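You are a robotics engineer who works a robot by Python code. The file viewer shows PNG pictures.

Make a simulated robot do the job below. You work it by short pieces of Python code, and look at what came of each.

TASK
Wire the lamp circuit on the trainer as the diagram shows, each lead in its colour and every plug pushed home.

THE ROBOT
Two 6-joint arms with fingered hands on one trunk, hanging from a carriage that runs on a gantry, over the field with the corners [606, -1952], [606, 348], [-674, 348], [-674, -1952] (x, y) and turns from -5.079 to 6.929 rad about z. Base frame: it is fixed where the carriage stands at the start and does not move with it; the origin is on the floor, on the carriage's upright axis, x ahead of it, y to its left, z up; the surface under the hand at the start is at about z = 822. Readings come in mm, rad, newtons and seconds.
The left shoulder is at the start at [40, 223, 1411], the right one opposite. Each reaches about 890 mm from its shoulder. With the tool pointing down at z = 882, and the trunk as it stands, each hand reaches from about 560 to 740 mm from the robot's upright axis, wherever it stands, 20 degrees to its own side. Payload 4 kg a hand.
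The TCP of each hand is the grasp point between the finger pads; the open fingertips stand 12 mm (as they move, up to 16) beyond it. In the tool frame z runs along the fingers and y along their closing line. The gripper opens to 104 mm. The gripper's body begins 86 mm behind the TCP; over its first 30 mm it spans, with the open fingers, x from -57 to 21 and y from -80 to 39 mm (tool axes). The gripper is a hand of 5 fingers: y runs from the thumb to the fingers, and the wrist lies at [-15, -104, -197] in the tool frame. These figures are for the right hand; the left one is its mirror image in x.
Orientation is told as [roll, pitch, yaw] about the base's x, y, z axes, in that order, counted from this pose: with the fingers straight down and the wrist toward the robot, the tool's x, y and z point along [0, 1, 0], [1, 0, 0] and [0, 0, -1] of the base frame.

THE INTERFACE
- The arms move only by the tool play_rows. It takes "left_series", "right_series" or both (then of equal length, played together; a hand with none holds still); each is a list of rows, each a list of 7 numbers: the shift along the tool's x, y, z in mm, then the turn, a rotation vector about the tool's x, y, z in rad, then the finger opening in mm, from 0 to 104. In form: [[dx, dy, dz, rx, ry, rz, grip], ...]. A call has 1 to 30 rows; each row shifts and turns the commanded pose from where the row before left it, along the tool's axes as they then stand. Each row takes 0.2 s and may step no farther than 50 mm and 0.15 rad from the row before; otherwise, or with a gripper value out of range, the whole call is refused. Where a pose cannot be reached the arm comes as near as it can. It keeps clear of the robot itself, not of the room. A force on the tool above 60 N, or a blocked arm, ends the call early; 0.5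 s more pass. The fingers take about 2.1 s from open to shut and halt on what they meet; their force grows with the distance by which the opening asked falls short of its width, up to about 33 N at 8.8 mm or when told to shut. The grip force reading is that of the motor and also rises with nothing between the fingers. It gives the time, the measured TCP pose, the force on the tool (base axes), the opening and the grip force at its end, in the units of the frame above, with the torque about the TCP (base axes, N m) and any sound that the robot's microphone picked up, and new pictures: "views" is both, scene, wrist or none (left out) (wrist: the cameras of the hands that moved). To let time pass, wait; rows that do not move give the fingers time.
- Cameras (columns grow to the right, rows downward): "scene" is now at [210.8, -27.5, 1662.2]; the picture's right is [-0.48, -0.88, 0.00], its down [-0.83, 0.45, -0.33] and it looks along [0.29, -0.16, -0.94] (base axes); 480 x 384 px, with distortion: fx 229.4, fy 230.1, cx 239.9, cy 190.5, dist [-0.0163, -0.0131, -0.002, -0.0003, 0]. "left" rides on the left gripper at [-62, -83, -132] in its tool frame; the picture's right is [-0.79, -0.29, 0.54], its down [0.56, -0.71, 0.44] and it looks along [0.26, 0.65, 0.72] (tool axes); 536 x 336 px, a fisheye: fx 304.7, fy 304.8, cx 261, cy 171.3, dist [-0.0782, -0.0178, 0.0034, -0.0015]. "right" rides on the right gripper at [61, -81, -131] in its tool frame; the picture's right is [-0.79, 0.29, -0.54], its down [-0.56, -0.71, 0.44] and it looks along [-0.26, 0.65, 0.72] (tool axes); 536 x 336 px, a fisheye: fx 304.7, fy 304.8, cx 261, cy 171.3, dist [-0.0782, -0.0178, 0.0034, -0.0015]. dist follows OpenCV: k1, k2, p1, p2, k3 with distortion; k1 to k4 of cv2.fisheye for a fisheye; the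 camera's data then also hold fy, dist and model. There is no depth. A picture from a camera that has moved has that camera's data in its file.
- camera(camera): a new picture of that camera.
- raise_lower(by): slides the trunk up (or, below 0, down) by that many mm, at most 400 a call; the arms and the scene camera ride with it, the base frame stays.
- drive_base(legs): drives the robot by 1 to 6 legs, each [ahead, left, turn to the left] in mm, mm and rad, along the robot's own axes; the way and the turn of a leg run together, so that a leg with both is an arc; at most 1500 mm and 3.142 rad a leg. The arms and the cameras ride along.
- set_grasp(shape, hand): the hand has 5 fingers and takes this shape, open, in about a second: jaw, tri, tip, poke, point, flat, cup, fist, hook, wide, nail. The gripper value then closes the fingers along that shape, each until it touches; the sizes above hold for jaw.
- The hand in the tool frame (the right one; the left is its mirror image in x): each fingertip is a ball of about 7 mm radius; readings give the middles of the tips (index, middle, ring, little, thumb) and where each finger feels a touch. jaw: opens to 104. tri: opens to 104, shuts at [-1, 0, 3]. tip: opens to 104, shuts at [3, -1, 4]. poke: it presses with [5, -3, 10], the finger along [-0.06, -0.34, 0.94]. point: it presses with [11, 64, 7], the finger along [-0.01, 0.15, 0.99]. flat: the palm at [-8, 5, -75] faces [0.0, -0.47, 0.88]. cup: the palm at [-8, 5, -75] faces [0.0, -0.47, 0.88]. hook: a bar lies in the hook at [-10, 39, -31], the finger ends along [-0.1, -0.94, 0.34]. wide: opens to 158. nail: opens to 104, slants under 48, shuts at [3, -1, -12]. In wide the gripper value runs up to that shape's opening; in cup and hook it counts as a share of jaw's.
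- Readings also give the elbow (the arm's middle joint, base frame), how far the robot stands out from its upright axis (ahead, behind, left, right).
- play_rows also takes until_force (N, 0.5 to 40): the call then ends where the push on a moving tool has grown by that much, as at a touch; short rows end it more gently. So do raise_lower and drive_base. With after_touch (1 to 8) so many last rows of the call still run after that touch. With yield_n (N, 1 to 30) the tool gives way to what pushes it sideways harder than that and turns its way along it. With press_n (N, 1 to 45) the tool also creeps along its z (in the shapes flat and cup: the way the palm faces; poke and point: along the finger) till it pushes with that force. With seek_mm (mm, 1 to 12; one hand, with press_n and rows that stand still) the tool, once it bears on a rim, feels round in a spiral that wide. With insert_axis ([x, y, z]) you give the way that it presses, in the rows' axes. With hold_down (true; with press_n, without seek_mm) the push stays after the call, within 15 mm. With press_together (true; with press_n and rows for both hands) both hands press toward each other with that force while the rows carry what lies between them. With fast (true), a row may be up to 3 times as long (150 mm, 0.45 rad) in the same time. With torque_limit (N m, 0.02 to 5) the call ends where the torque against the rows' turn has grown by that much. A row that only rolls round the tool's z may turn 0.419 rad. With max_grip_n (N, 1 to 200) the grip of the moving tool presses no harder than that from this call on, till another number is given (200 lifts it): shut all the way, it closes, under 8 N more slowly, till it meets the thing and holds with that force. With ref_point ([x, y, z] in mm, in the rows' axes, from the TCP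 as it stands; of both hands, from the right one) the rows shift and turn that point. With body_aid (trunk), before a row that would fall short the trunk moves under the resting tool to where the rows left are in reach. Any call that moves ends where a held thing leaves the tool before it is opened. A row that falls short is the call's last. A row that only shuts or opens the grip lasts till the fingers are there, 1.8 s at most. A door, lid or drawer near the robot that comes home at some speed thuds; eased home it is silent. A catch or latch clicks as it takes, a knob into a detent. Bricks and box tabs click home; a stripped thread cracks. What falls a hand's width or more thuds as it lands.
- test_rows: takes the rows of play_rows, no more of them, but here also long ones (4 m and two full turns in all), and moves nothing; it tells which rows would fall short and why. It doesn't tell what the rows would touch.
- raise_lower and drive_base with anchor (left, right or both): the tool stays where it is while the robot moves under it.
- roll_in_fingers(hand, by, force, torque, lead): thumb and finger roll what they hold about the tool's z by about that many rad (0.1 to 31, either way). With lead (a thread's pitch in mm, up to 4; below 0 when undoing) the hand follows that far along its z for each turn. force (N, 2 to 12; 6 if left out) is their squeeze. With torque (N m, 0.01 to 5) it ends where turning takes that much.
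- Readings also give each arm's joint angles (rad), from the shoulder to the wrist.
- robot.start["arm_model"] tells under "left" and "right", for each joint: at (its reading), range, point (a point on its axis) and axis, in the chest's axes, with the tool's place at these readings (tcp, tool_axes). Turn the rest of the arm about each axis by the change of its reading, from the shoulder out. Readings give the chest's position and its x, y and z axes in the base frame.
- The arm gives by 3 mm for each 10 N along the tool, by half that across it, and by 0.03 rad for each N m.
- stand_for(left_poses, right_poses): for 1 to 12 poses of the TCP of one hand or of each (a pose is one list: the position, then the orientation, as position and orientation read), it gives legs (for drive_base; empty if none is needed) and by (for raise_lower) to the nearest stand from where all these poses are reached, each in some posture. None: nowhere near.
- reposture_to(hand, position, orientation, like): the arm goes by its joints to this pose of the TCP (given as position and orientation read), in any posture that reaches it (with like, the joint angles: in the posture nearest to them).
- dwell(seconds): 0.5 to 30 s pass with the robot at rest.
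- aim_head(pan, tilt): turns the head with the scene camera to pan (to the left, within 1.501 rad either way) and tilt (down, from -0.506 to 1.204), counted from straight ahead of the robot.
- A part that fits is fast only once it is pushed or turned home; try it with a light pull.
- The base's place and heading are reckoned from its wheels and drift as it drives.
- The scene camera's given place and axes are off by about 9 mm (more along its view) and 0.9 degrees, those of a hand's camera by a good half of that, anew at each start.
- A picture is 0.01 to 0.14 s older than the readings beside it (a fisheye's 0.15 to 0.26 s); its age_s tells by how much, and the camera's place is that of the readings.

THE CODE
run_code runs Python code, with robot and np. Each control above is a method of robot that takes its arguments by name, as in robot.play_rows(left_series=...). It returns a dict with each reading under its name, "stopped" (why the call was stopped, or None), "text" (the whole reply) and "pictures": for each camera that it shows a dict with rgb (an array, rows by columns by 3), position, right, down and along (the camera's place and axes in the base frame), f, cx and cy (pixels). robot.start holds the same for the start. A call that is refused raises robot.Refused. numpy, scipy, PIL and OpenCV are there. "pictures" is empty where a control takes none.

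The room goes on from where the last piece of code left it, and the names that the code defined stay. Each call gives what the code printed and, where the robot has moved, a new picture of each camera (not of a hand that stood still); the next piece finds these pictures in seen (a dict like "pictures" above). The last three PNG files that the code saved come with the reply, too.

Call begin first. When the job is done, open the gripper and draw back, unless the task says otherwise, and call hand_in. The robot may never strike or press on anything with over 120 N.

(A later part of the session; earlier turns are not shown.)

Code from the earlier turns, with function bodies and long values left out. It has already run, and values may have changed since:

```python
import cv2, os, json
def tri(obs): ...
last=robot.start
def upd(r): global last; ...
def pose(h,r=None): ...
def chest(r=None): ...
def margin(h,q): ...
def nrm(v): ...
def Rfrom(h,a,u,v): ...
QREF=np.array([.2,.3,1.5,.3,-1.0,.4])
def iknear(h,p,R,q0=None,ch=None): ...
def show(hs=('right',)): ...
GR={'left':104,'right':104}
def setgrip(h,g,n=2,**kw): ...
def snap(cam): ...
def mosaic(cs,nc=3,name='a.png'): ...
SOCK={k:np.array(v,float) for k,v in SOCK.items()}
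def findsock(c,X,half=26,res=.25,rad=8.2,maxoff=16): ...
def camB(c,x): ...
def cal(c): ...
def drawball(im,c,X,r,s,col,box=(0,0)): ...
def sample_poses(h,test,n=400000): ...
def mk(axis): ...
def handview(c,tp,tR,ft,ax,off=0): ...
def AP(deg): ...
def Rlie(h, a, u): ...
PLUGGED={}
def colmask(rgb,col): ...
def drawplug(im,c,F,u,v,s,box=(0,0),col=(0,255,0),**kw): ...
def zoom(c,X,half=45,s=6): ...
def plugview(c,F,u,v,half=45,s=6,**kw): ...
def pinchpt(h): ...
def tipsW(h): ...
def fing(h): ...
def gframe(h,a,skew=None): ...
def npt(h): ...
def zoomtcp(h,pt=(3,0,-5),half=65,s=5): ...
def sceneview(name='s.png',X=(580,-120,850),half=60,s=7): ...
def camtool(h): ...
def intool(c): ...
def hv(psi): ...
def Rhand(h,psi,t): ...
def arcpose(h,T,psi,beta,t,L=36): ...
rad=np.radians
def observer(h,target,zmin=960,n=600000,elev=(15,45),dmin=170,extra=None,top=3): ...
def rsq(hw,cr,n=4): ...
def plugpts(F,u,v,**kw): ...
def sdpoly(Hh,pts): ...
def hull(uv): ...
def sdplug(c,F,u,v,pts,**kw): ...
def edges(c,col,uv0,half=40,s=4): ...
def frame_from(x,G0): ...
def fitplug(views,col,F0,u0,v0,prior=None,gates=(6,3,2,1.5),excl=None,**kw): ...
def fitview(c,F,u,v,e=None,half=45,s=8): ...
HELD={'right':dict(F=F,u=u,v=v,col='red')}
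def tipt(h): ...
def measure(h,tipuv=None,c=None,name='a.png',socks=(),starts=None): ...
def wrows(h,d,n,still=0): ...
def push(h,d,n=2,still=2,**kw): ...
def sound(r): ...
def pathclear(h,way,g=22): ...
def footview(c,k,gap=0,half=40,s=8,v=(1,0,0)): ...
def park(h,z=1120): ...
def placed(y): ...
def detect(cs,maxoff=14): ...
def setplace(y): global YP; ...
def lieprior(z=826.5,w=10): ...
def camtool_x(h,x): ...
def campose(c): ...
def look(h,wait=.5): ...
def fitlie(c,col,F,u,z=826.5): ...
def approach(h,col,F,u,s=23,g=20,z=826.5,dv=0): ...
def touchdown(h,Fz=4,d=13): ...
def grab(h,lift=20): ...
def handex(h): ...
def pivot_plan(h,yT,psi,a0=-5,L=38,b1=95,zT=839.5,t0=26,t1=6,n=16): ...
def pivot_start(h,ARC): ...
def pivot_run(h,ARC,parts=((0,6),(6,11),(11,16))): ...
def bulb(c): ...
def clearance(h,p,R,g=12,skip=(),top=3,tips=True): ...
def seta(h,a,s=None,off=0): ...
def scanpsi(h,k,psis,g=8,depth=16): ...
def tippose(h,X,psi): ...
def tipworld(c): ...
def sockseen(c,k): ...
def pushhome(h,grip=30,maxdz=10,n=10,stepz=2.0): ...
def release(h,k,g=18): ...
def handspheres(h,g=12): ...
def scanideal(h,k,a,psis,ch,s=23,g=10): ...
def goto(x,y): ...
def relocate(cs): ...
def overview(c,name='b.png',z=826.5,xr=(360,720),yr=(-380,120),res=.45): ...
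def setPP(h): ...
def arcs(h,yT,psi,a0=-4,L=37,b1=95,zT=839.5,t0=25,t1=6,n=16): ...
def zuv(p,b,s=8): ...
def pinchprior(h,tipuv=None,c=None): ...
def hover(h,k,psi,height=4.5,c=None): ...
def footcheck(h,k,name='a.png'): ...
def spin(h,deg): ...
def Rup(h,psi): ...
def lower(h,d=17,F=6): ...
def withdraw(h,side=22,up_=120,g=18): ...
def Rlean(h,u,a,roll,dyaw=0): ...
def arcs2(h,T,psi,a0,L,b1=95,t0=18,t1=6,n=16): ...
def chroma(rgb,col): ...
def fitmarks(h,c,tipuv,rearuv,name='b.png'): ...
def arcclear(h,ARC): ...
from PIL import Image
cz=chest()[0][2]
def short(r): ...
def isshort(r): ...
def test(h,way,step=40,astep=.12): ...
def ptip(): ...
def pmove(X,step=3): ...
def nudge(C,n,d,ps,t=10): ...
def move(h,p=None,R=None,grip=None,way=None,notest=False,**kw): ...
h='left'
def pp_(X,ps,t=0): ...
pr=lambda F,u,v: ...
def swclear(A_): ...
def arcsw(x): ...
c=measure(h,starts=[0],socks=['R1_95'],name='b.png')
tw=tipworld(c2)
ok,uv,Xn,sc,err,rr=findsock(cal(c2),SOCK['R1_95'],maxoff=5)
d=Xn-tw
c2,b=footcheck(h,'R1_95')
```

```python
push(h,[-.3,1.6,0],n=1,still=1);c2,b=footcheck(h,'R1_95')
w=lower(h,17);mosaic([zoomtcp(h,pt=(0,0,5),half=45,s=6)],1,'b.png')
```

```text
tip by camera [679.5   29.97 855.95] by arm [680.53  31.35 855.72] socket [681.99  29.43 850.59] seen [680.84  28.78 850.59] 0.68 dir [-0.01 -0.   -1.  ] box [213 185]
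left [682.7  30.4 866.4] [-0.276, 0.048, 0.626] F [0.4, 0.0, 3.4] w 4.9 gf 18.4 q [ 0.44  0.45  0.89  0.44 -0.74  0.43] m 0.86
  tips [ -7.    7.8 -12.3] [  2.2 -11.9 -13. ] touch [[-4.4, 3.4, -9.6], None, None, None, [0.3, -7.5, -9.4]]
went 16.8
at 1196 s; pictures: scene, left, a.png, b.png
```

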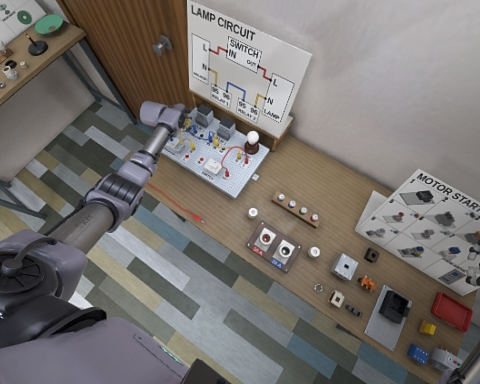

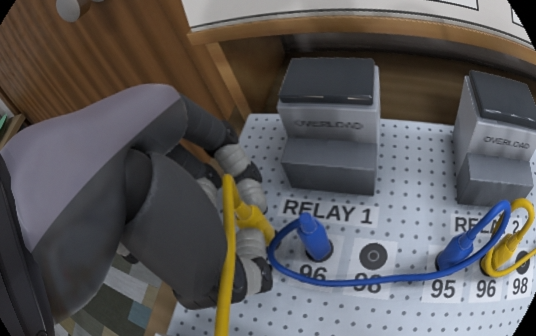

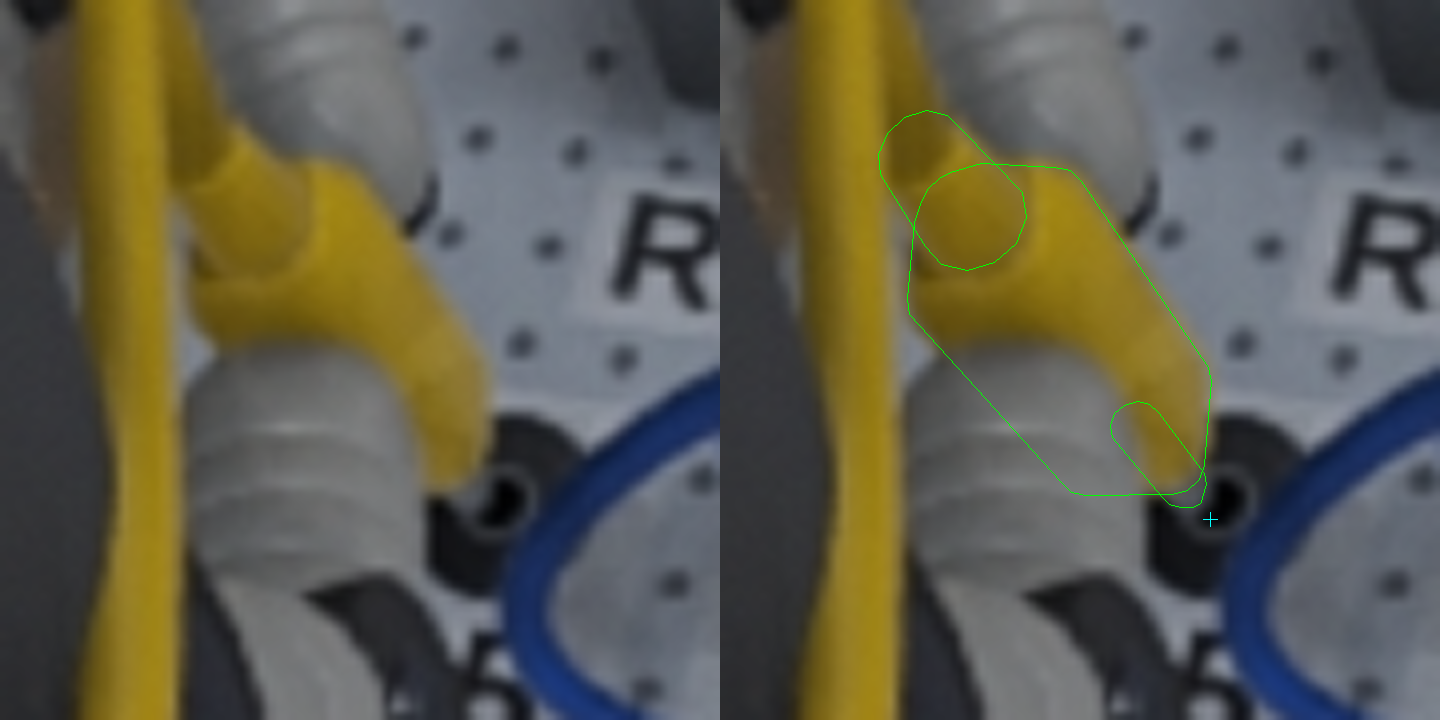

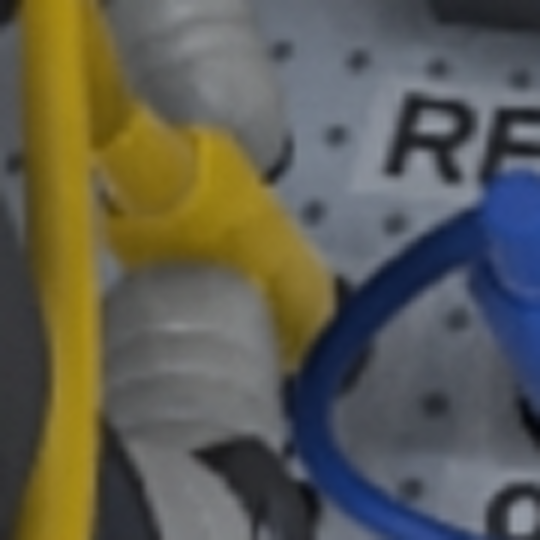

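```python
sn,ims=pushhome(h);print(sn);mosaic(ims,2,'a.png')
```

```text
left [682.7  30.2 866.3] [-0.276, 0.049, 0.626] F [0.3, -1.0, 3.9] w 3.9 gf 30.1 q [ 0.44  0.45  0.89  0.44 -0.75  0.43] m 0.86
  tips [ -7.1   6.6 -11.9] [  2.8 -11.8 -12.5] touch [[-2.3, 4.7, -8.3], None, None, None, [-0.1, -7.8, -8.1]]
1.1 [-1.34, -1.18, 6.97] 3.9 30.3 []
  tips [ -7.1   6.6 -11.9] [  2.  -11.9 -13.4] touch [[-2.2, 3.7, -7.9], None, None, None, [-1.3, -7.3, -7.6]]
1.3 [-1.1, -1.57, 9.01] 4.0 30.0 []
  tips [ -7.1   6.6 -11.9] [  2.  -11.9 -13.4] touch [[-3.1, 3.5, -7.9], None, None, None, [-0.9, -7.3, -7.4]]
2.4 [-2.73, -2.2, 11.33] 4.4 30.0 []
  tips [ -7.1   6.6 -11.9] [  2.  -11.9 -13.4] touch [[-4.5, 3.5, -9.2], None, None, None, [-0.6, -7.7, -8.7]]
3.8 [-1.05, -0.95, 10.31] 4.4 29.9 []
  tips [ -7.1   6.6 -11.9] [  2.  -11.9 -13.4] touch [[-3.5, 4.3, -8.1], None, None, None, [-1.1, -8.1, -8.1]]
5.5 [-1.93, -3.27, 11.78] 4.8 30.2 ['heard: snap']
  tips [ -7.1   6.6 -11.9] [  2.  -11.9 -13.4] touch [[-2.8, 3.8, -8.7], None, None, None, [-1.4, -7.2, -8.1]]
True
at 1202 s; pictures: scene, left, a.png
```

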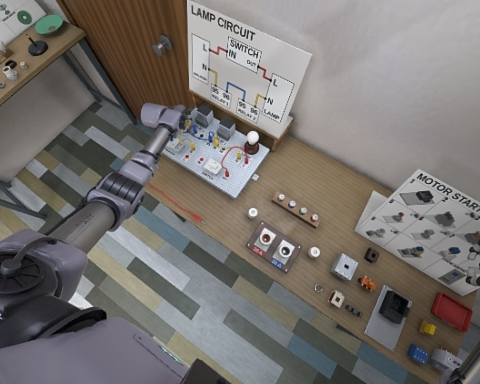

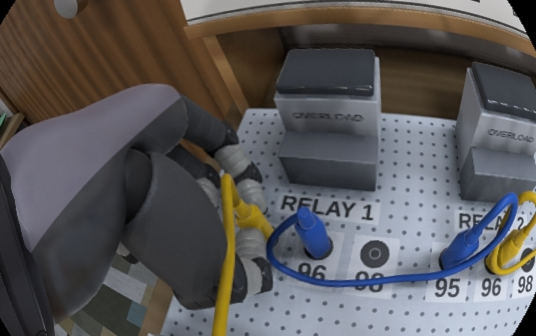

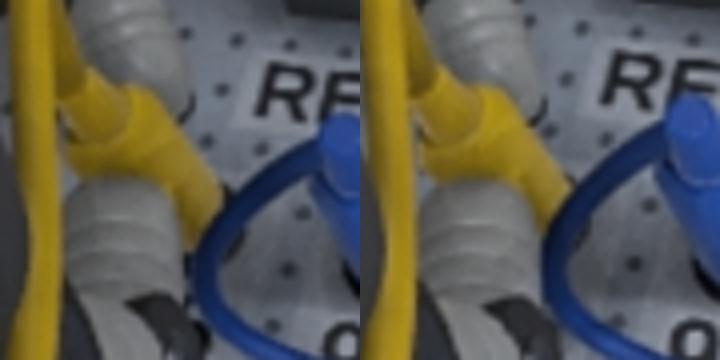

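```python
release(h,'R1_95');PLUGGED['R1_95']=1
p,R=pose(h);s=nrm((R@np.array([1,0,0]))*[1,1,0]);print(s)
way=[(p+3*s+[0,0,14],R),(p+25*s+[0,0,30],R),(p+50*s+[0,0,60],R),(p+50*s+[-10,0,150],R)]
r=move(h,way=way,step=6,until_force=3);show([h]);ims=[look(h)['rgb']]
r=move(h,np.array([540,10,1010.]),Rhand(h,rad(15),0),step=15,until_force=3);show([h]);c=look(h)
Image.fromarray(cv2.resize(c['rgb'],None,fx=2.4,fy=2.4,interpolation=cv2.INTER_CUBIC)).save('a.png')
```

```text
left [682.7  28.6 860.4] [-0.275, 0.05, 0.626] F [2.6, 0.1, 1.9] w 3.6 gf 30.3 q [ 0.45  0.45  0.87  0.44 -0.72  0.42] m 0.83
left [680.8  28.  859.3] [-0.277, 0.051, 0.626] F [-0.2, -0.4, 0.8] w 19.8 gf 0.0 q [ 0.45  0.45  0.86  0.44 -0.72  0.42] m 0.83
  tips [ -7.7  16.3 -12. ] [ -0.9 -18.1 -13.1] touch None
[-0.6  0.8 -0. ]
left [ 640.6   66.5 1008.8] [-0.276, 0.053, 0.627] F [-0.6, 0.5, -0.2] w 19.9 gf 0.1 q [ 0.22  0.76  1.46  0.63 -1.07  0.67] m 0.93
left [ 538.8    9.8 1010.1] [0.001, 0.007, 0.553] F [0.3, 0.4, 0.6] w 19.9 gf 0.0 q [-0.19  0.85  1.95  0.34 -1.22  0.91] m 0.56
at 1218 s; pictures: scene, left, a.png
```

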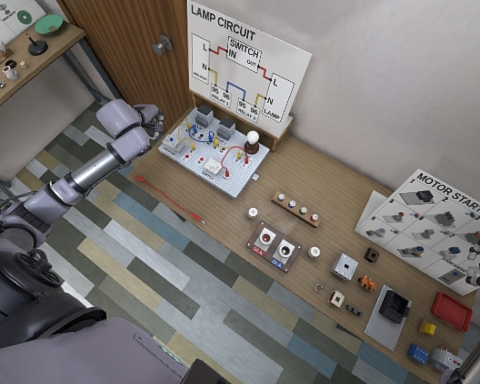

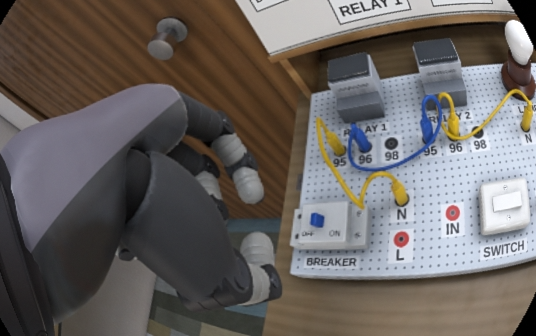

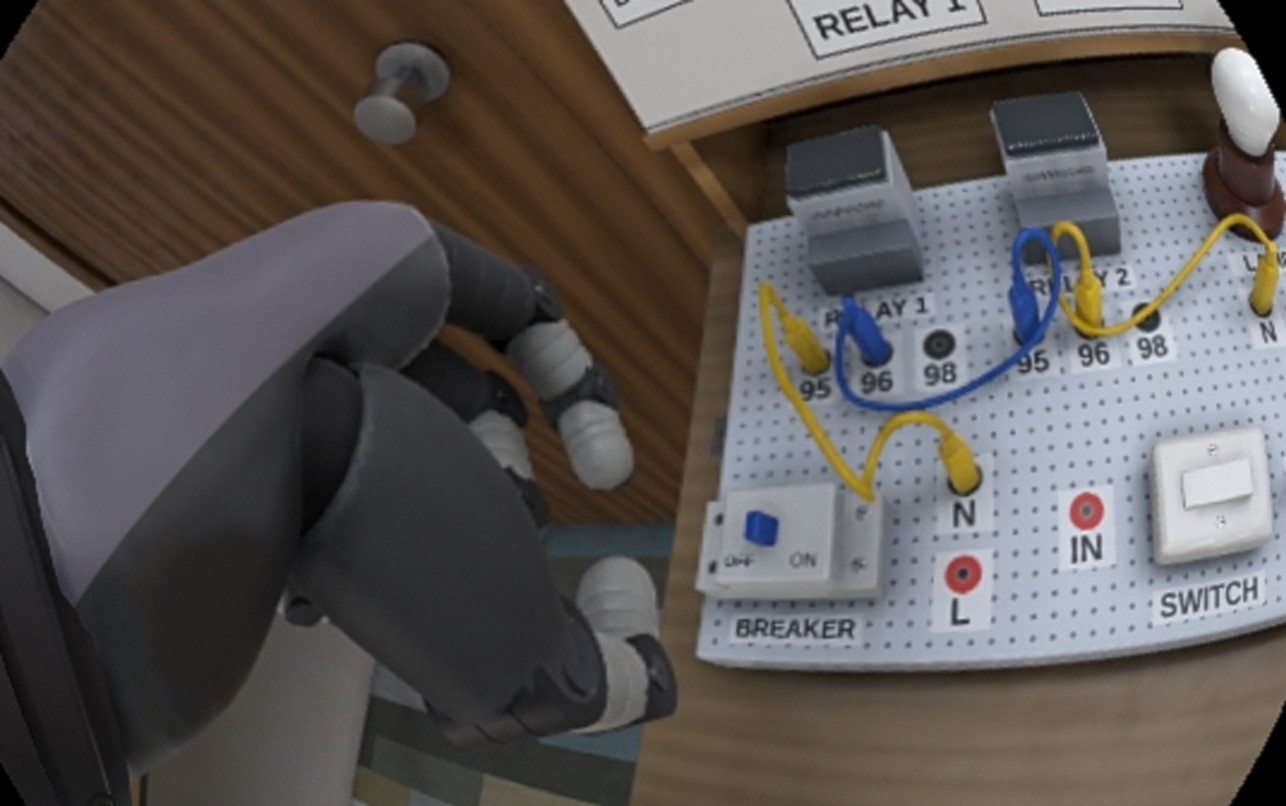

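```python
park('left');goto(60,190);upd(robot.aim_head(pan=-.6,tilt=1.2));h='right';GR[h]=20;vs=[]
for tg,ps in (([540,-120,1030],-10),([470,-130,1000],-20),([430,-230,930],0)):
    way=[(np.array(tg,float),Rhand(h,rad(ps),0))];print(pathclear(h,way,20))
    r=move(h,way=way,step=20,until_force=4,grip=20);show([h]);vs.append(look(h))
YP0=YP.copy();relocate(vs);print(YP-YP0);c=vs[-1];overview(c,'b.png',xr=(340,620),yr=(-400,120),res=.5)
SKEW=(6,22,0);F,u,im=fitlie(c,'red',[396,-241,826.5],[0,-1.,0]);mosaic([im],1,'a.png')
for X in ([430,-230,1000],[440,-230,1060],[440,-250,1120],[440,-330,1120],[460,-330,1120]):
    print(X,[('%.2f'%margin(h,q) if e<1 else 'X') for q,e in [iknear(h,np.array(X,float),Rhand(h,rad(ps),0),QREF) for ps in (0,30,60,78)]])
```

```text
base [61.0, 180.9, 1407.7] [1.0, 0.0013, -0.0001]
((159.3, 'diag', 7), (0.3389979479024729, np.float64(0.000872932248239591), np.float64(0.06997841881513817)))
right [ 539.3 -121.8 1032.1] [0.005, -0.004, -0.466] F [-0.4, 0.3, -0.4] w 20.1 gf 0.0 q [ 0.12 -0.05  2.03 -0.32 -1.55  0.36] m 0.35
((155.1, 'switch', 0), (0.3040687694297122, np.float64(3.288919453111469e-05), np.float64(0.026394184822930877)))
right [ 469.3 -131.9  998.8] [0.0, 0.007, -0.645] F [0.4, 0.3, -0.1] w 20.1 gf 0.2 q [-0.08 -0.09  2.14 -0.44 -1.5   0.52] m 0.31
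((113.3, 'table', 0), (0.3621568852127485, np.float64(0.0003807804354572354), np.float64(0.054987466406106134)))
right [ 431.2 -228.7  930. ] [-0.006, 0.0, -0.291] F [0.1, 0.0, 0.4] w 20.1 gf 0.1 q [-0.42  0.54  2.07  0.12 -1.05  0.63] m 0.44
place 8 [ 1.07 -0.55  0.18] -0.3 0.38
[-0.66  0.31 -0.03  0.  ]
lying [ 396.89 -242.    826.68] [ 0. -1. -0.] 140 0.17
[430, -230, 1000] ['0.25', 'X', 'X', '0.52']
[440, -230, 1060] ['X', 'X', 'X', 'X']
[440, -250, 1120] ['X', 'X', 'X', 'X']
[440, -330, 1120] ['X', 'X', 'X', 'X']
[460, -330, 1120] ['X', 'X', 'X', 'X']
at 1243 s; pictures: scene, right, left, b.png, a.png
```

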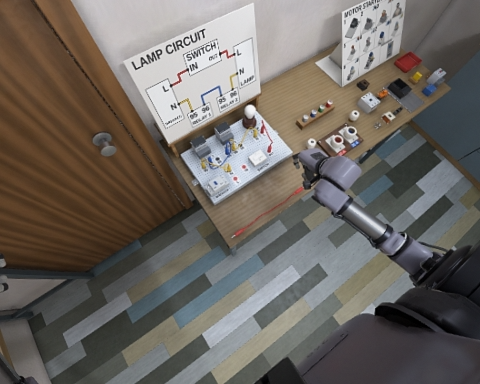

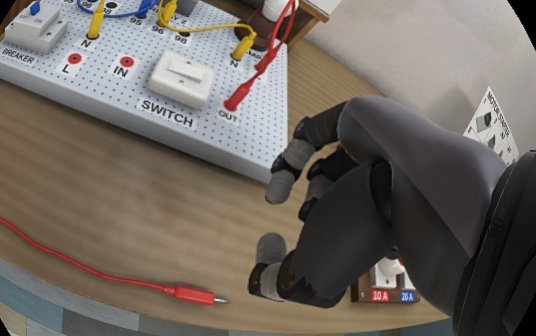

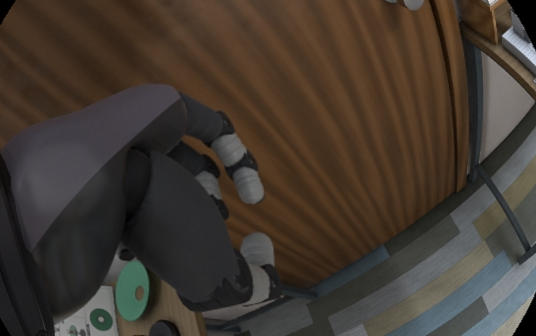

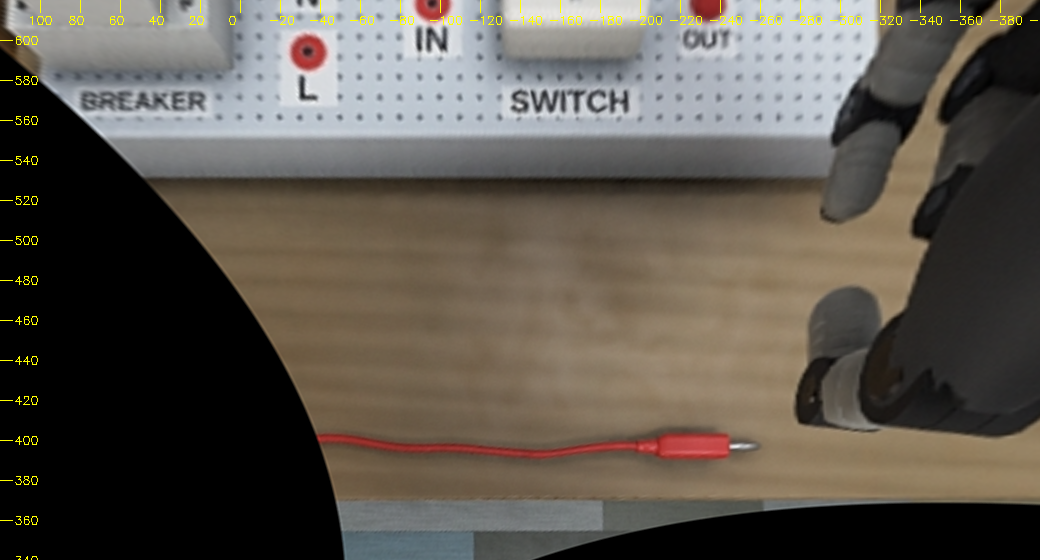

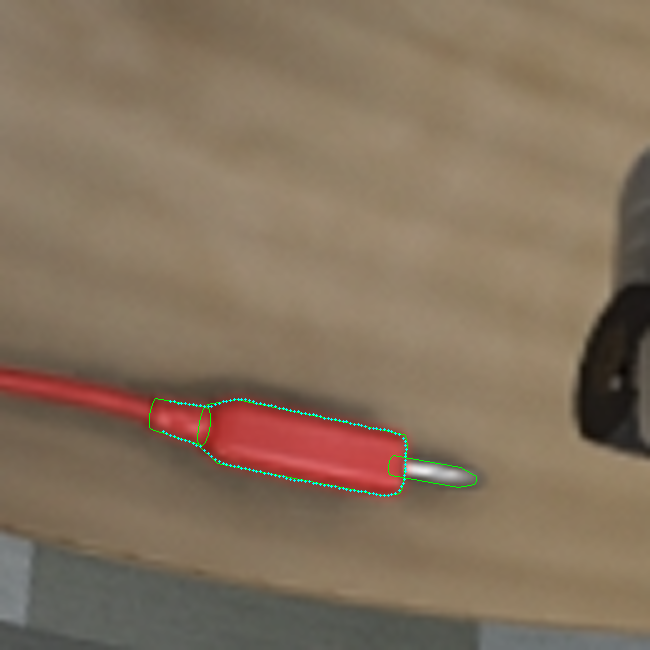

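```python
P_=[(np.array([397,-224,815.]),Rhand(h,0,0))]
P_+=[(np.array(X,float),Rhand(h,rad(ps),0)) for X,ps in (([450,-300,950],0),([460,-330,1100],0),([460,-300,1100],60),([480,-180,1000],78))]
A_=arcs(h,-85,rad(78),a0=-4,L=38,b1=93,t0=22);P_+=[A_[0],A_[-1]]
for k,ps in (('BL',-32),('IN',10)):
    R=Rfrom(h,rad(88),[0,0,-1],hv(rad(ps)));P_+=[(SOCK[k]+[0,0,10],R),(SOCK[k]+[0,0,130],R)]
for st in ((60,180),(0,190),(-30,190),(0,240),(-30,240),(-60,240)):
    ch=(np.array([*st,cz]),np.eye(3));print(st,[('%.2f'%margin(h,q) if e<1 else 'X') for q,e in [iknear(h,p,R,QREF,ch) for p,R in P_]])
```

```text
(60, 180) ['0.72', '0.54', 'X', 'X', '0.55', '0.38', '0.52', '0.14', '0.06', '0.42', '0.42']
(0, 190) ['0.74', '0.70', 'X', '0.74', '0.47', '0.46', '0.56', '0.20', '0.14', '0.44', '0.45']
(-30, 190) ['0.71', '0.79', '0.58', '0.64', '0.42', 'X', '0.59', '0.22', '0.17', '0.43', '0.44']
(0, 240) ['0.86', '0.80', 'X', '0.78', '0.50', '0.49', '0.57', '0.30', '0.26', '0.54', '0.58']
(-30, 240) ['0.83', '0.89', '0.70', '0.59', '0.44', 'X', '0.63', '0.30', '0.27', '0.53', '0.56']
(-60, 240) ['0.80', '1.00', '0.77', '0.48', '0.40', 'X', 'X', '0.31', '0.29', '0.52', '0.54']
at 1243 s; pictures: none, as the robot has not moved
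```

```python
r=move(h,np.array([520,-200,1020.]),Rhand(h,0,0),step=20)
pl,Rl=pose('left');move('left',pl+[0,-40,0],Rl)
goto(-20,240);vs=[look(h)]
for tg,ps in (([480,-120,1000],-15),([430,-230,930],0)):
    r=move(h,np.array(tg,float),Rhand(h,rad(ps),0),step=20,until_force=4,grip=20);show([h]);vs.append(look(h))
YP0=YP.copy();relocate(vs);print(YP-YP0);c=vs[-1]
F,u,im=fitlie(c,'red',F,u);F,u,im2=approach(h,'red',F,u,s=22);show([h])
c=look(h);F,u,im=fitlie(c,'red',F,u);pw,Rw=campose(c);d=(F-22*u)-(pw+Rw@npt(h));print('off',d,'along',d@u,'across',d@np.cross([0,0,1],u))
mosaic([im2,im],2,'a.png')
```

```text
base [-20.2, 240.8, 1407.9] [1.0, 0.0014, 0.0]
right [ 478.  -120.6  998.6] [0.006, 0.001, -0.529] F [-0.1, -0.1, -0.8] w 20.1 gf 0.1 q [ 0.13  0.15  1.88 -0.17 -1.45  0.53] m 0.55
right [ 430.1 -230.6  931.2] [-0.003, -0.001, -0.268] F [-0.5, -0.1, -0.5] w 20.1 gf 0.1 q [-0.15  0.61  1.8   0.33 -1.03  0.47] m 0.71
place 7 [0.8  0.16 0.2 ] -0.0 0.23
[-0.27  0.71  0.01  0.  ]
lying [ 397.71 -241.64  826.7 ] [ 0. -1. -0.] 140 0.17
clear at grasp [(82.8, 'board', 7), (118.0, 'switch', 7), (120.0, 'cap', 82)]
lying [ 395.63 -241.91  826.7 ] [ 0. -1. -0.] 148 0.2
corr [ -2.38  -1.38 -11.39]
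right [ 396.7 -223.7  825.2] [-0.006, 0.003, -0.268] F [-0.2, -0.3, 0.3] w 20.1 gf 0.0 q [-0.18  0.46  1.55  0.23 -0.76  0.38] m 0.86
lying [ 396.27 -242.07  826.71] [ 0. -1. -0.] 167 0.26
off [  0.44   0.36 -10.68] along -0.35953924929805714 across 0.4445545372684452
at 1260 s; pictures: scene, right, left, a.png
```

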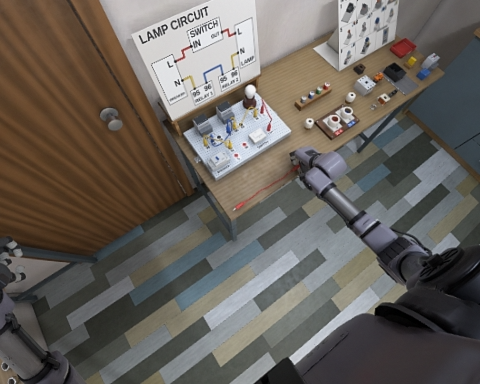

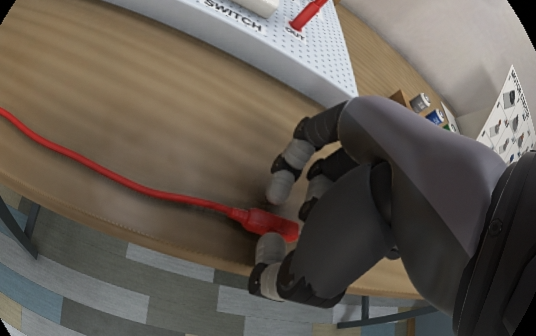

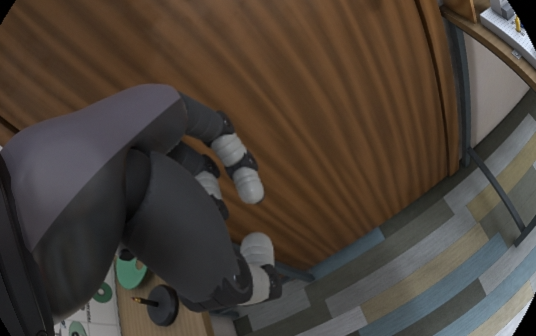

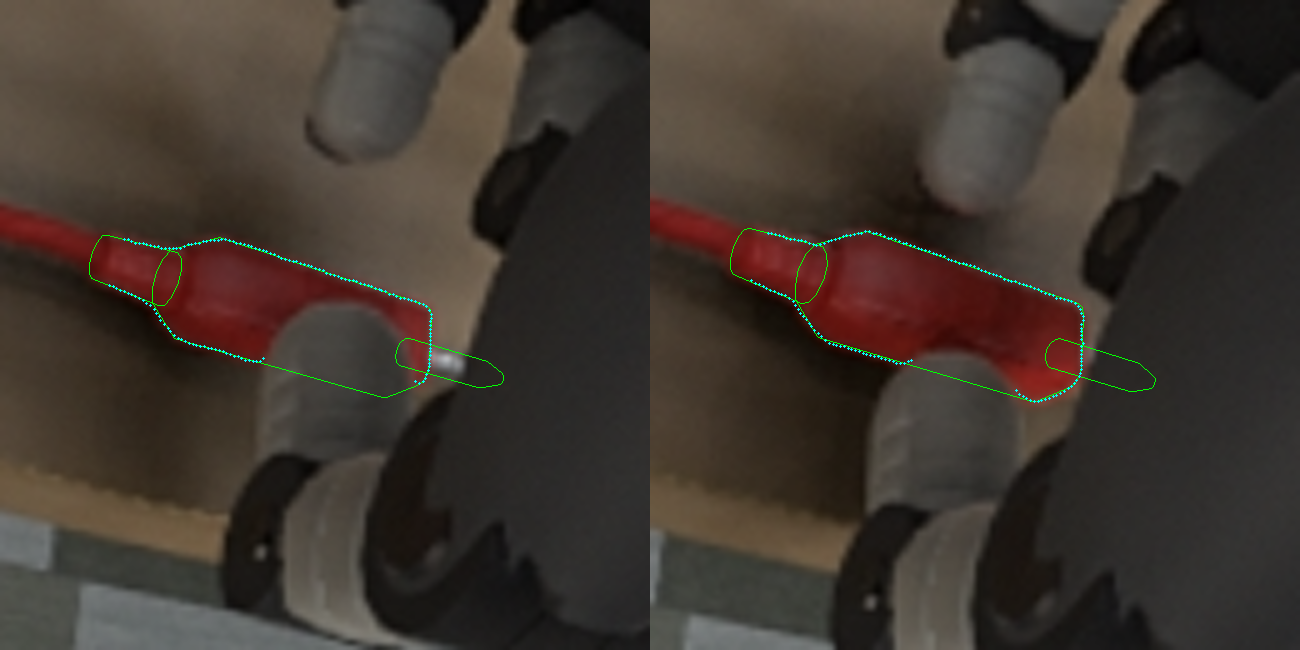

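```python
touchdown(h);ims=[zoomtcp(h,pt=npt(h),half=50)]
GR[h]=0;upd(robot.play_rows(**{h+'_series':[[0,0,0,0,0,0,0]]*4},max_grip_n=5,press_n=3));show([h]);fing(h);ims.append(zoomtcp(h,pt=npt(h),half=50))
setgrip(h,0,4,max_grip_n=12);show([h]);fing(h)
r=push(h,[0,0,12],n=3,still=0);r=push(h,[15,-15,35],n=5,still=2);print(isshort(r));show([h]);fing(h)
ims.append(zoomtcp(h,pt=npt(h),half=50));mosaic([cv2.resize(i,(400,400)) for i in ims],3,'b.png')
setPP(h);SKEW=(6.3,21,0);HELD[h]=dict(col='red',s=22);seta(h,0);c=measure(h,starts=[0,-6,6])
```

```text
STOPPED: stopped in row 10 (right hand): the force on the tool changed by as much as was asked; the commanded pose now lies on the row's line, as far along as the tool got
right [ 395.9 -224.9  815.2] [-0.006, 0.003, -0.268] F [-1.3, 0.2, 1.8] w 20.1 gf 0.0 q [-0.17  0.44  1.51  0.23 -0.73  0.36] m 0.84
[[ 413.12 -221.98  827.21]
 [ 378.5  -220.05  827.45]]
  tips [  7.3  15.8 -12.1] [  0.  -18.1 -12.2] touch [[7.9, 15.0, -5.1], None, None, None, [4.8, -13.5, -5.0]]
right [ 397.4 -224.   814.8] [-0.004, 0.002, -0.268] F [1.1, 0.5, 3.2] w 8.8 gf 4.9 q [-0.17  0.44  1.5   0.23 -0.72  0.36] m 0.84
  tips [  7.    9.  -11.9] [  0.  -14.3 -13.9] touch [[6.4, 4.7, -9.6], None, None, None, [1.8, -7.9, -12.8]]
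right [ 397.4 -224.1  814.8] [-0.004, 0.002, -0.268] F [1.2, -0.3, 3.0] w 7.2 gf 11.9 q [-0.17  0.44  1.5   0.23 -0.72  0.36] m 0.84
  tips [  6.8   8.1 -10.8] [ -0.5 -12.  -14.3] touch [[5.9, 4.5, -10.4], None, None, None, [0.9, -7.3, -12.4]]
[]
right [ 413.1 -239.   861.1] [-0.006, 0.003, -0.268] F [-0.5, -0.7, 0.4] w 6.3 gf 11.9 q [-0.16  0.53  1.61  0.29 -0.83  0.39] m 0.9
  tips [  6.8   8.1 -10.8] [ -0.5 -12.  -14.3] touch [[5.3, 4.1, -11.8], None, None, None, [1.0, -6.7, -13.1]]
PP [  3.15  -1.95 -12.55]
fit n 117 / 118 u [-0.92  0.39  0.06] tip [-30.4   12.09  -8.57] s -20.5 off 1.9 | world dir [ 0.13 -0.99 -0.05] tip [ 415.29 -273.01  868.91]
  box [239 179]
at 1268 s; pictures: scene, right, b.png, a.png
```

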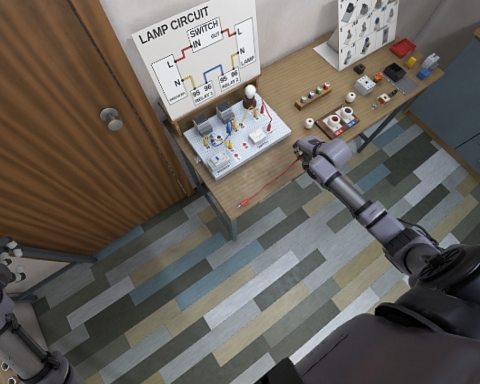

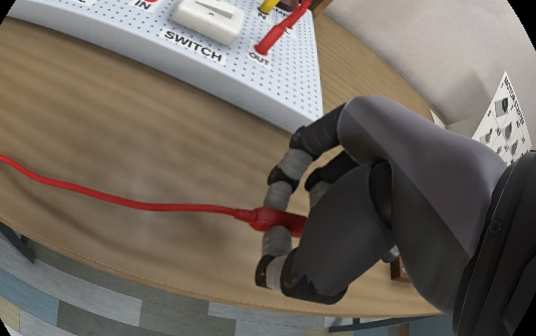

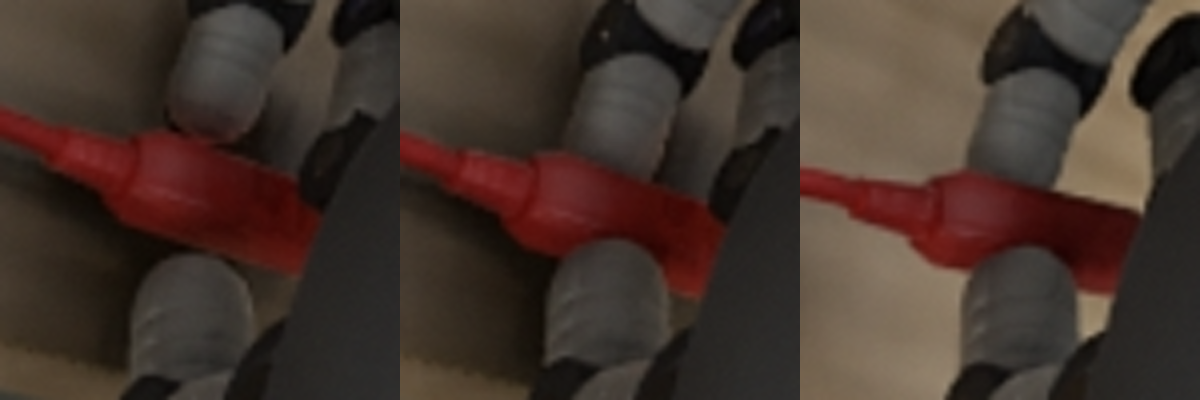

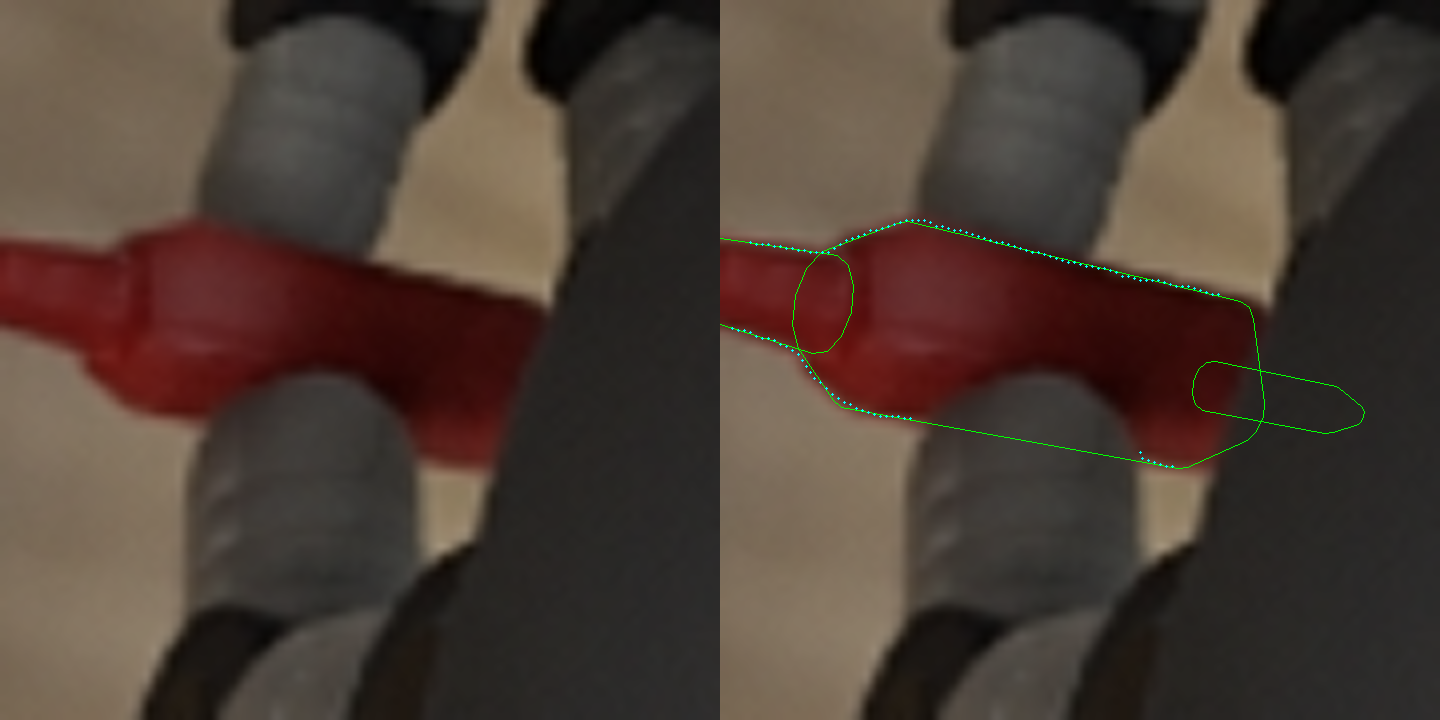

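```python
setgrip(h,0,2,max_grip_n=14)
way=[pp_([470,-300,920],0),pp_([485,-370,990],0),pp_([490,-385,1070],0)];print(pathclear(h,way,8))
r=move(h,way=way,step=9,until_force=4);show([h]);fing(h)
c=look(h);sceneview('s.png',X=(470,-280,850),half=60,s=7)
```

```text
((48.9, 'table', 0), (0.9176626202623182, np.float64(0.00016263796423325976), np.float64(0.025066371284595376)))
right [ 489.1 -388.9 1055.4] [0.003, 0.002, -0.295] F [-0.7, -0.4, -0.7] w 6.9 gf 14.5 q [ 0.18  0.97  1.48  0.81 -1.07  0.25] m 0.94
  tips [  6.8   8.1 -10.8] [ -0.3 -11.6 -14.4] touch [[4.7, 3.9, -11.7], None, None, None, [3.0, -8.4, -14.2]]
at 1281 s; pictures: scene, right, s.png
```

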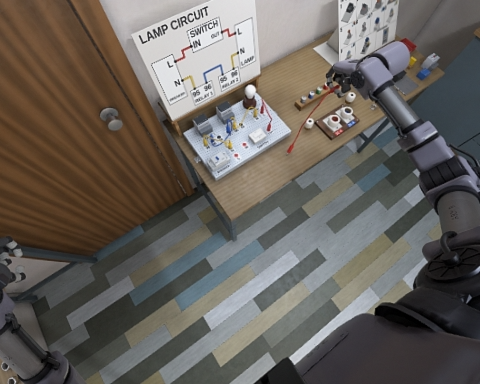

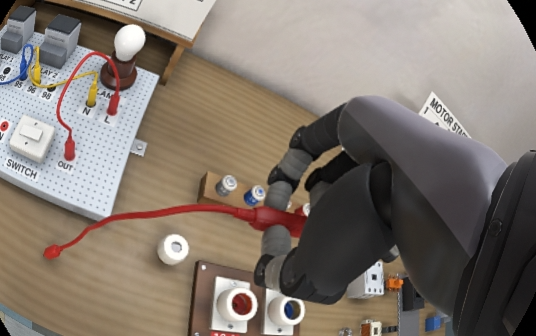

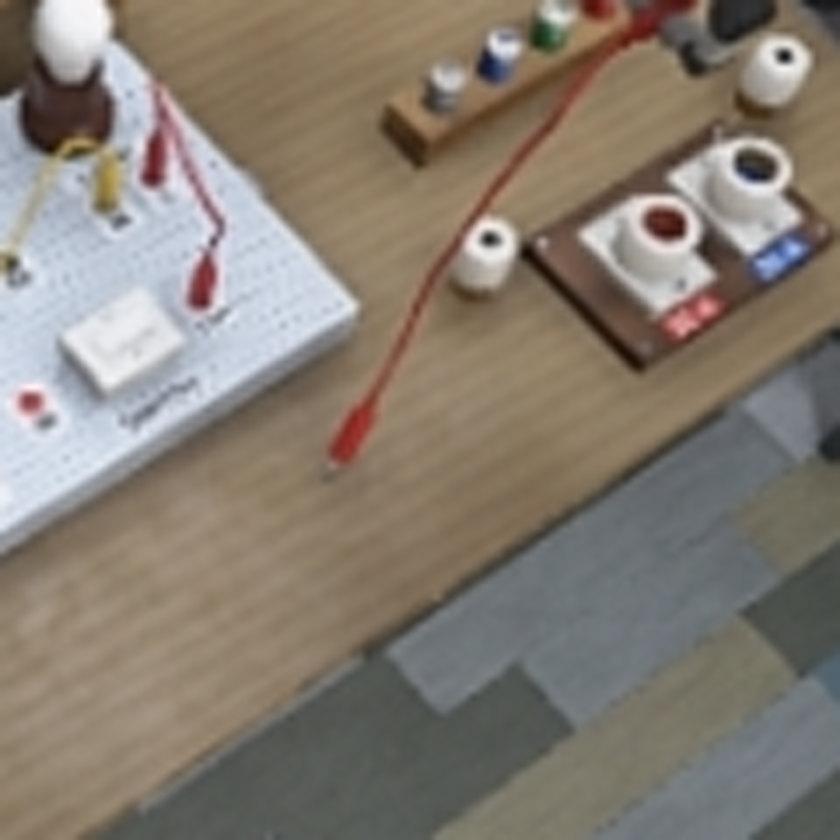

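```python
def freeplug(c,sc_):
    pass
sc_=snap('scene');print(tri([(cal(c),(51,253)),(sc_,(290.5,150))]))
way=[pp_([490,-395,1100],0),pp_([535,-385,1100],25),pp_([570,-350,1100],52),pp_([585,-320,1100],78)];print(pathclear(h,way,8))
r=move(h,way=way,step=7,astep=.05,until_force=4);show([h]);fing(h)
upd(robot.dwell(seconds=1));c=look(h);sceneview('s.png',X=(470,-280,850),half=60,s=7)
```

```text
(array([ 472.05, -238.49,  851.82]), [6.6, 6.6])
((144.0, 'diag', 51), (0.0, np.float64(48.99274824869687), np.float64(0.5043002369018426)))
Traceback (most recent call last):
  File "code189", line 5, in <module>
    r=move(h,way=way,step=7,astep=.05,until_force=4);show([h]);fing(h)
  File "code152", line 9, in move
    if 'every row is in reach' not in t: raise Exception('test: '+t[:300])
                                         ^^^^^^^^^^^^^^^^^^^^^^^^^^^^^^^^^
Exception: test: right hand would fall short: row 11, 12, 13, 14 (row 11: the arm is stretched; short by 3.0 mm and 0.052 rad; no clear posture reaches the last pose from here; it does with the tool turned by [-0.244, -0.454, 0.0] rad about the base axes; with body_aid the robot looks for a place from which the rows
at 1281 s; pictures: scene
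```

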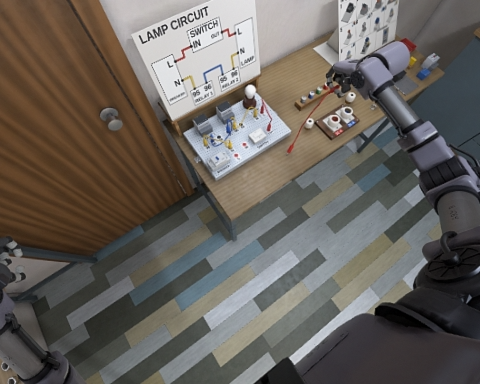

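```python
ARC=arcs(h,-272,rad(78),a0=0,L=37,b1=91,t0=21,t1=4);arcclear(h,ARC)
way=[pp_([490,-385,1098],0),pp_([480,-190,1098],0)];print(pathclear(h,way,8))
r=move(h,way=way,step=8,until_force=4);upd(robot.dwell(seconds=1));ims=[look(h)['rgb']]
way=[pp_([480,-190,1060],0),pp_([480,-215,1000],0),pp_([482,-245,930],0),pp_([484,-262,890],0)]
r=move(h,way=way,step=8,until_force=4);show([h]);fing(h);c=look(h);ims.append(c['rgb']);mosaic(ims,2,'a.png');sceneview('s.png',X=(470,-130,850),half=60,s=7)
```

```text
[(4.6, 'board'), (23.8, 'table'), (25.6, 'plug_OUT'), (44.7, 'switch'), (49.0, 'cap')] [(0.14, 98), (0.51, 68)]
((198.8, 'fuse', 0), (0.4861979164123702, np.float64(0.0005832927727890933), np.float64(0.03866259695042318)))
right [ 484.1 -266.6  876.5] [-0.002, 0.004, -0.294] F [0.3, 0.6, 0.4] w 7.0 gf 14.0 q [ 0.1   0.5   1.38  0.34 -0.89  0.26] m 0.9
  tips [  6.8   7.4 -13.3] [ -0.3 -11.6 -14.4] touch [[5.2, 3.3, -11.8], None, None, None, [2.4, -7.8, -13.1]]
at 1303 s; pictures: scene, right, a.png, s.png
```

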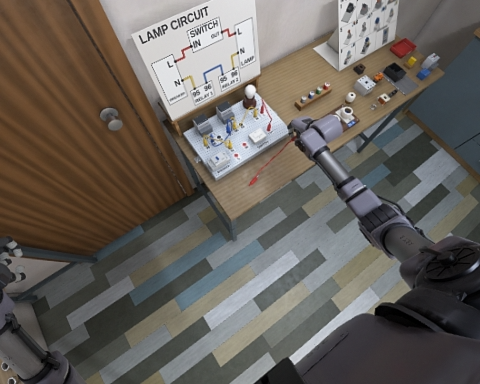

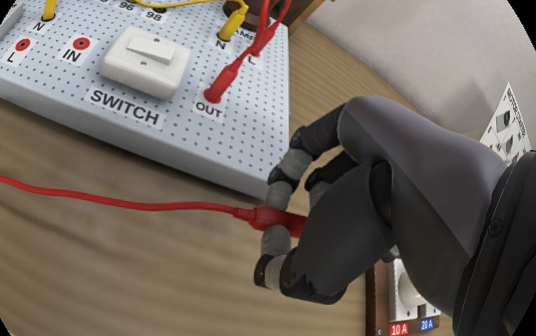

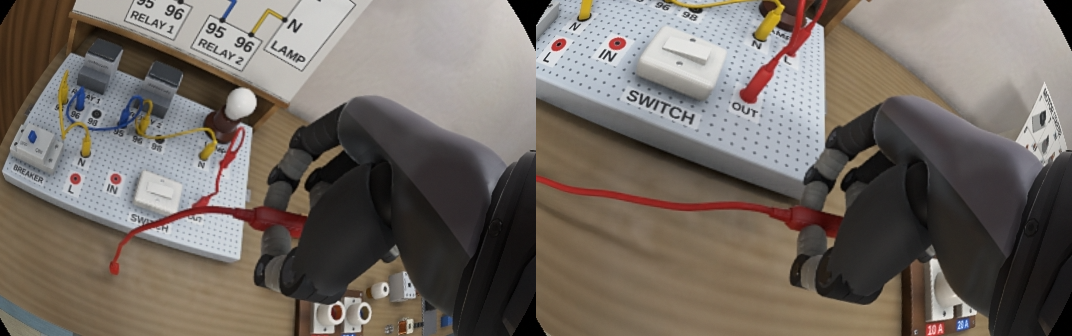

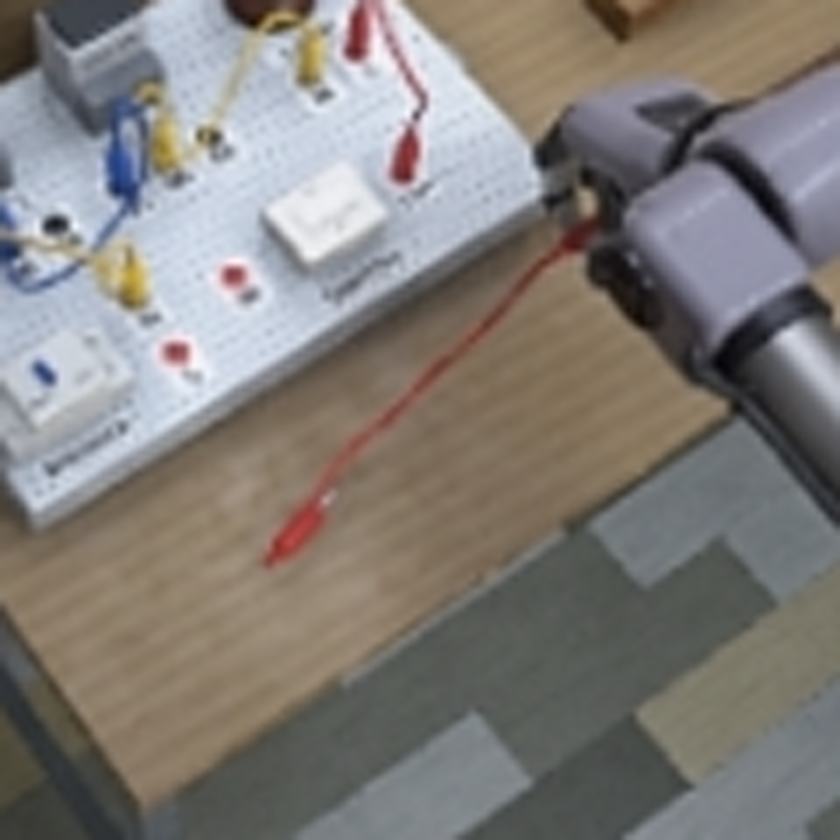

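```python
for st in ((60,190),(80,190),(80,170),(90,170)):
    ch=(np.array([*st,cz]),np.eye(3));print(st,[('%.2f'%margin(h,q) if e<1 else 'X') for q,e in [iknear(h,p,R,QREF,ch) for p,R in (ARC[0],ARC[8],ARC[-1],pp_([520,-280,1030],40),pp_([470,-440,930],50))]])
r=move(h,*pp_([470,-262,905],0),step=8,until_force=4)
cp,cR=chest();d=cR.T@(np.array([85,175,0])-cp*[1,1,0])
r=upd(robot.drive_base(legs=[[float(d[0]),float(d[1]),0.]],anchor='right'));print(r['stopped'],last['chest position']);show([h]);fing(h)
vs=[look(h)];r=move(h,*pp_([478,-255,900],25,5),step=8,astep=.06,until_force=4);vs.append(look(h))
YP0=YP.copy();relocate(vs);print(YP-YP0)
```

```text
(60, 190) ['X', '0.48', '0.57', '0.66', '0.89']
(80, 190) ['0.41', '0.48', '0.58', '0.60', '0.95']
(80, 170) ['0.40', '0.49', '0.59', '0.55', '1.02']
(90, 170) ['0.40', '0.49', '0.60', '0.52', '1.04']
None [86.1, 175.3, 1407.6]
right [ 470.9 -265.   892.6] [0.002, 0.0, -0.295] F [-0.5, 0.1, 0.3] w 7.0 gf 14.1 q [-0.36  0.55  1.89  0.17 -0.92  0.59] m 0.63
  tips [  6.8   7.4 -13.3] [ -0.3 -11.6 -14.4] touch [[5.6, 4.3, -12.3], None, None, None, [2.7, -7.8, -13.6]]
place 4 [-0.52  0.29  0.21] -0.1 0.16
[-1.32  0.14  0.01 -0.  ]
at 1312 s; pictures: scene, right, left
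```

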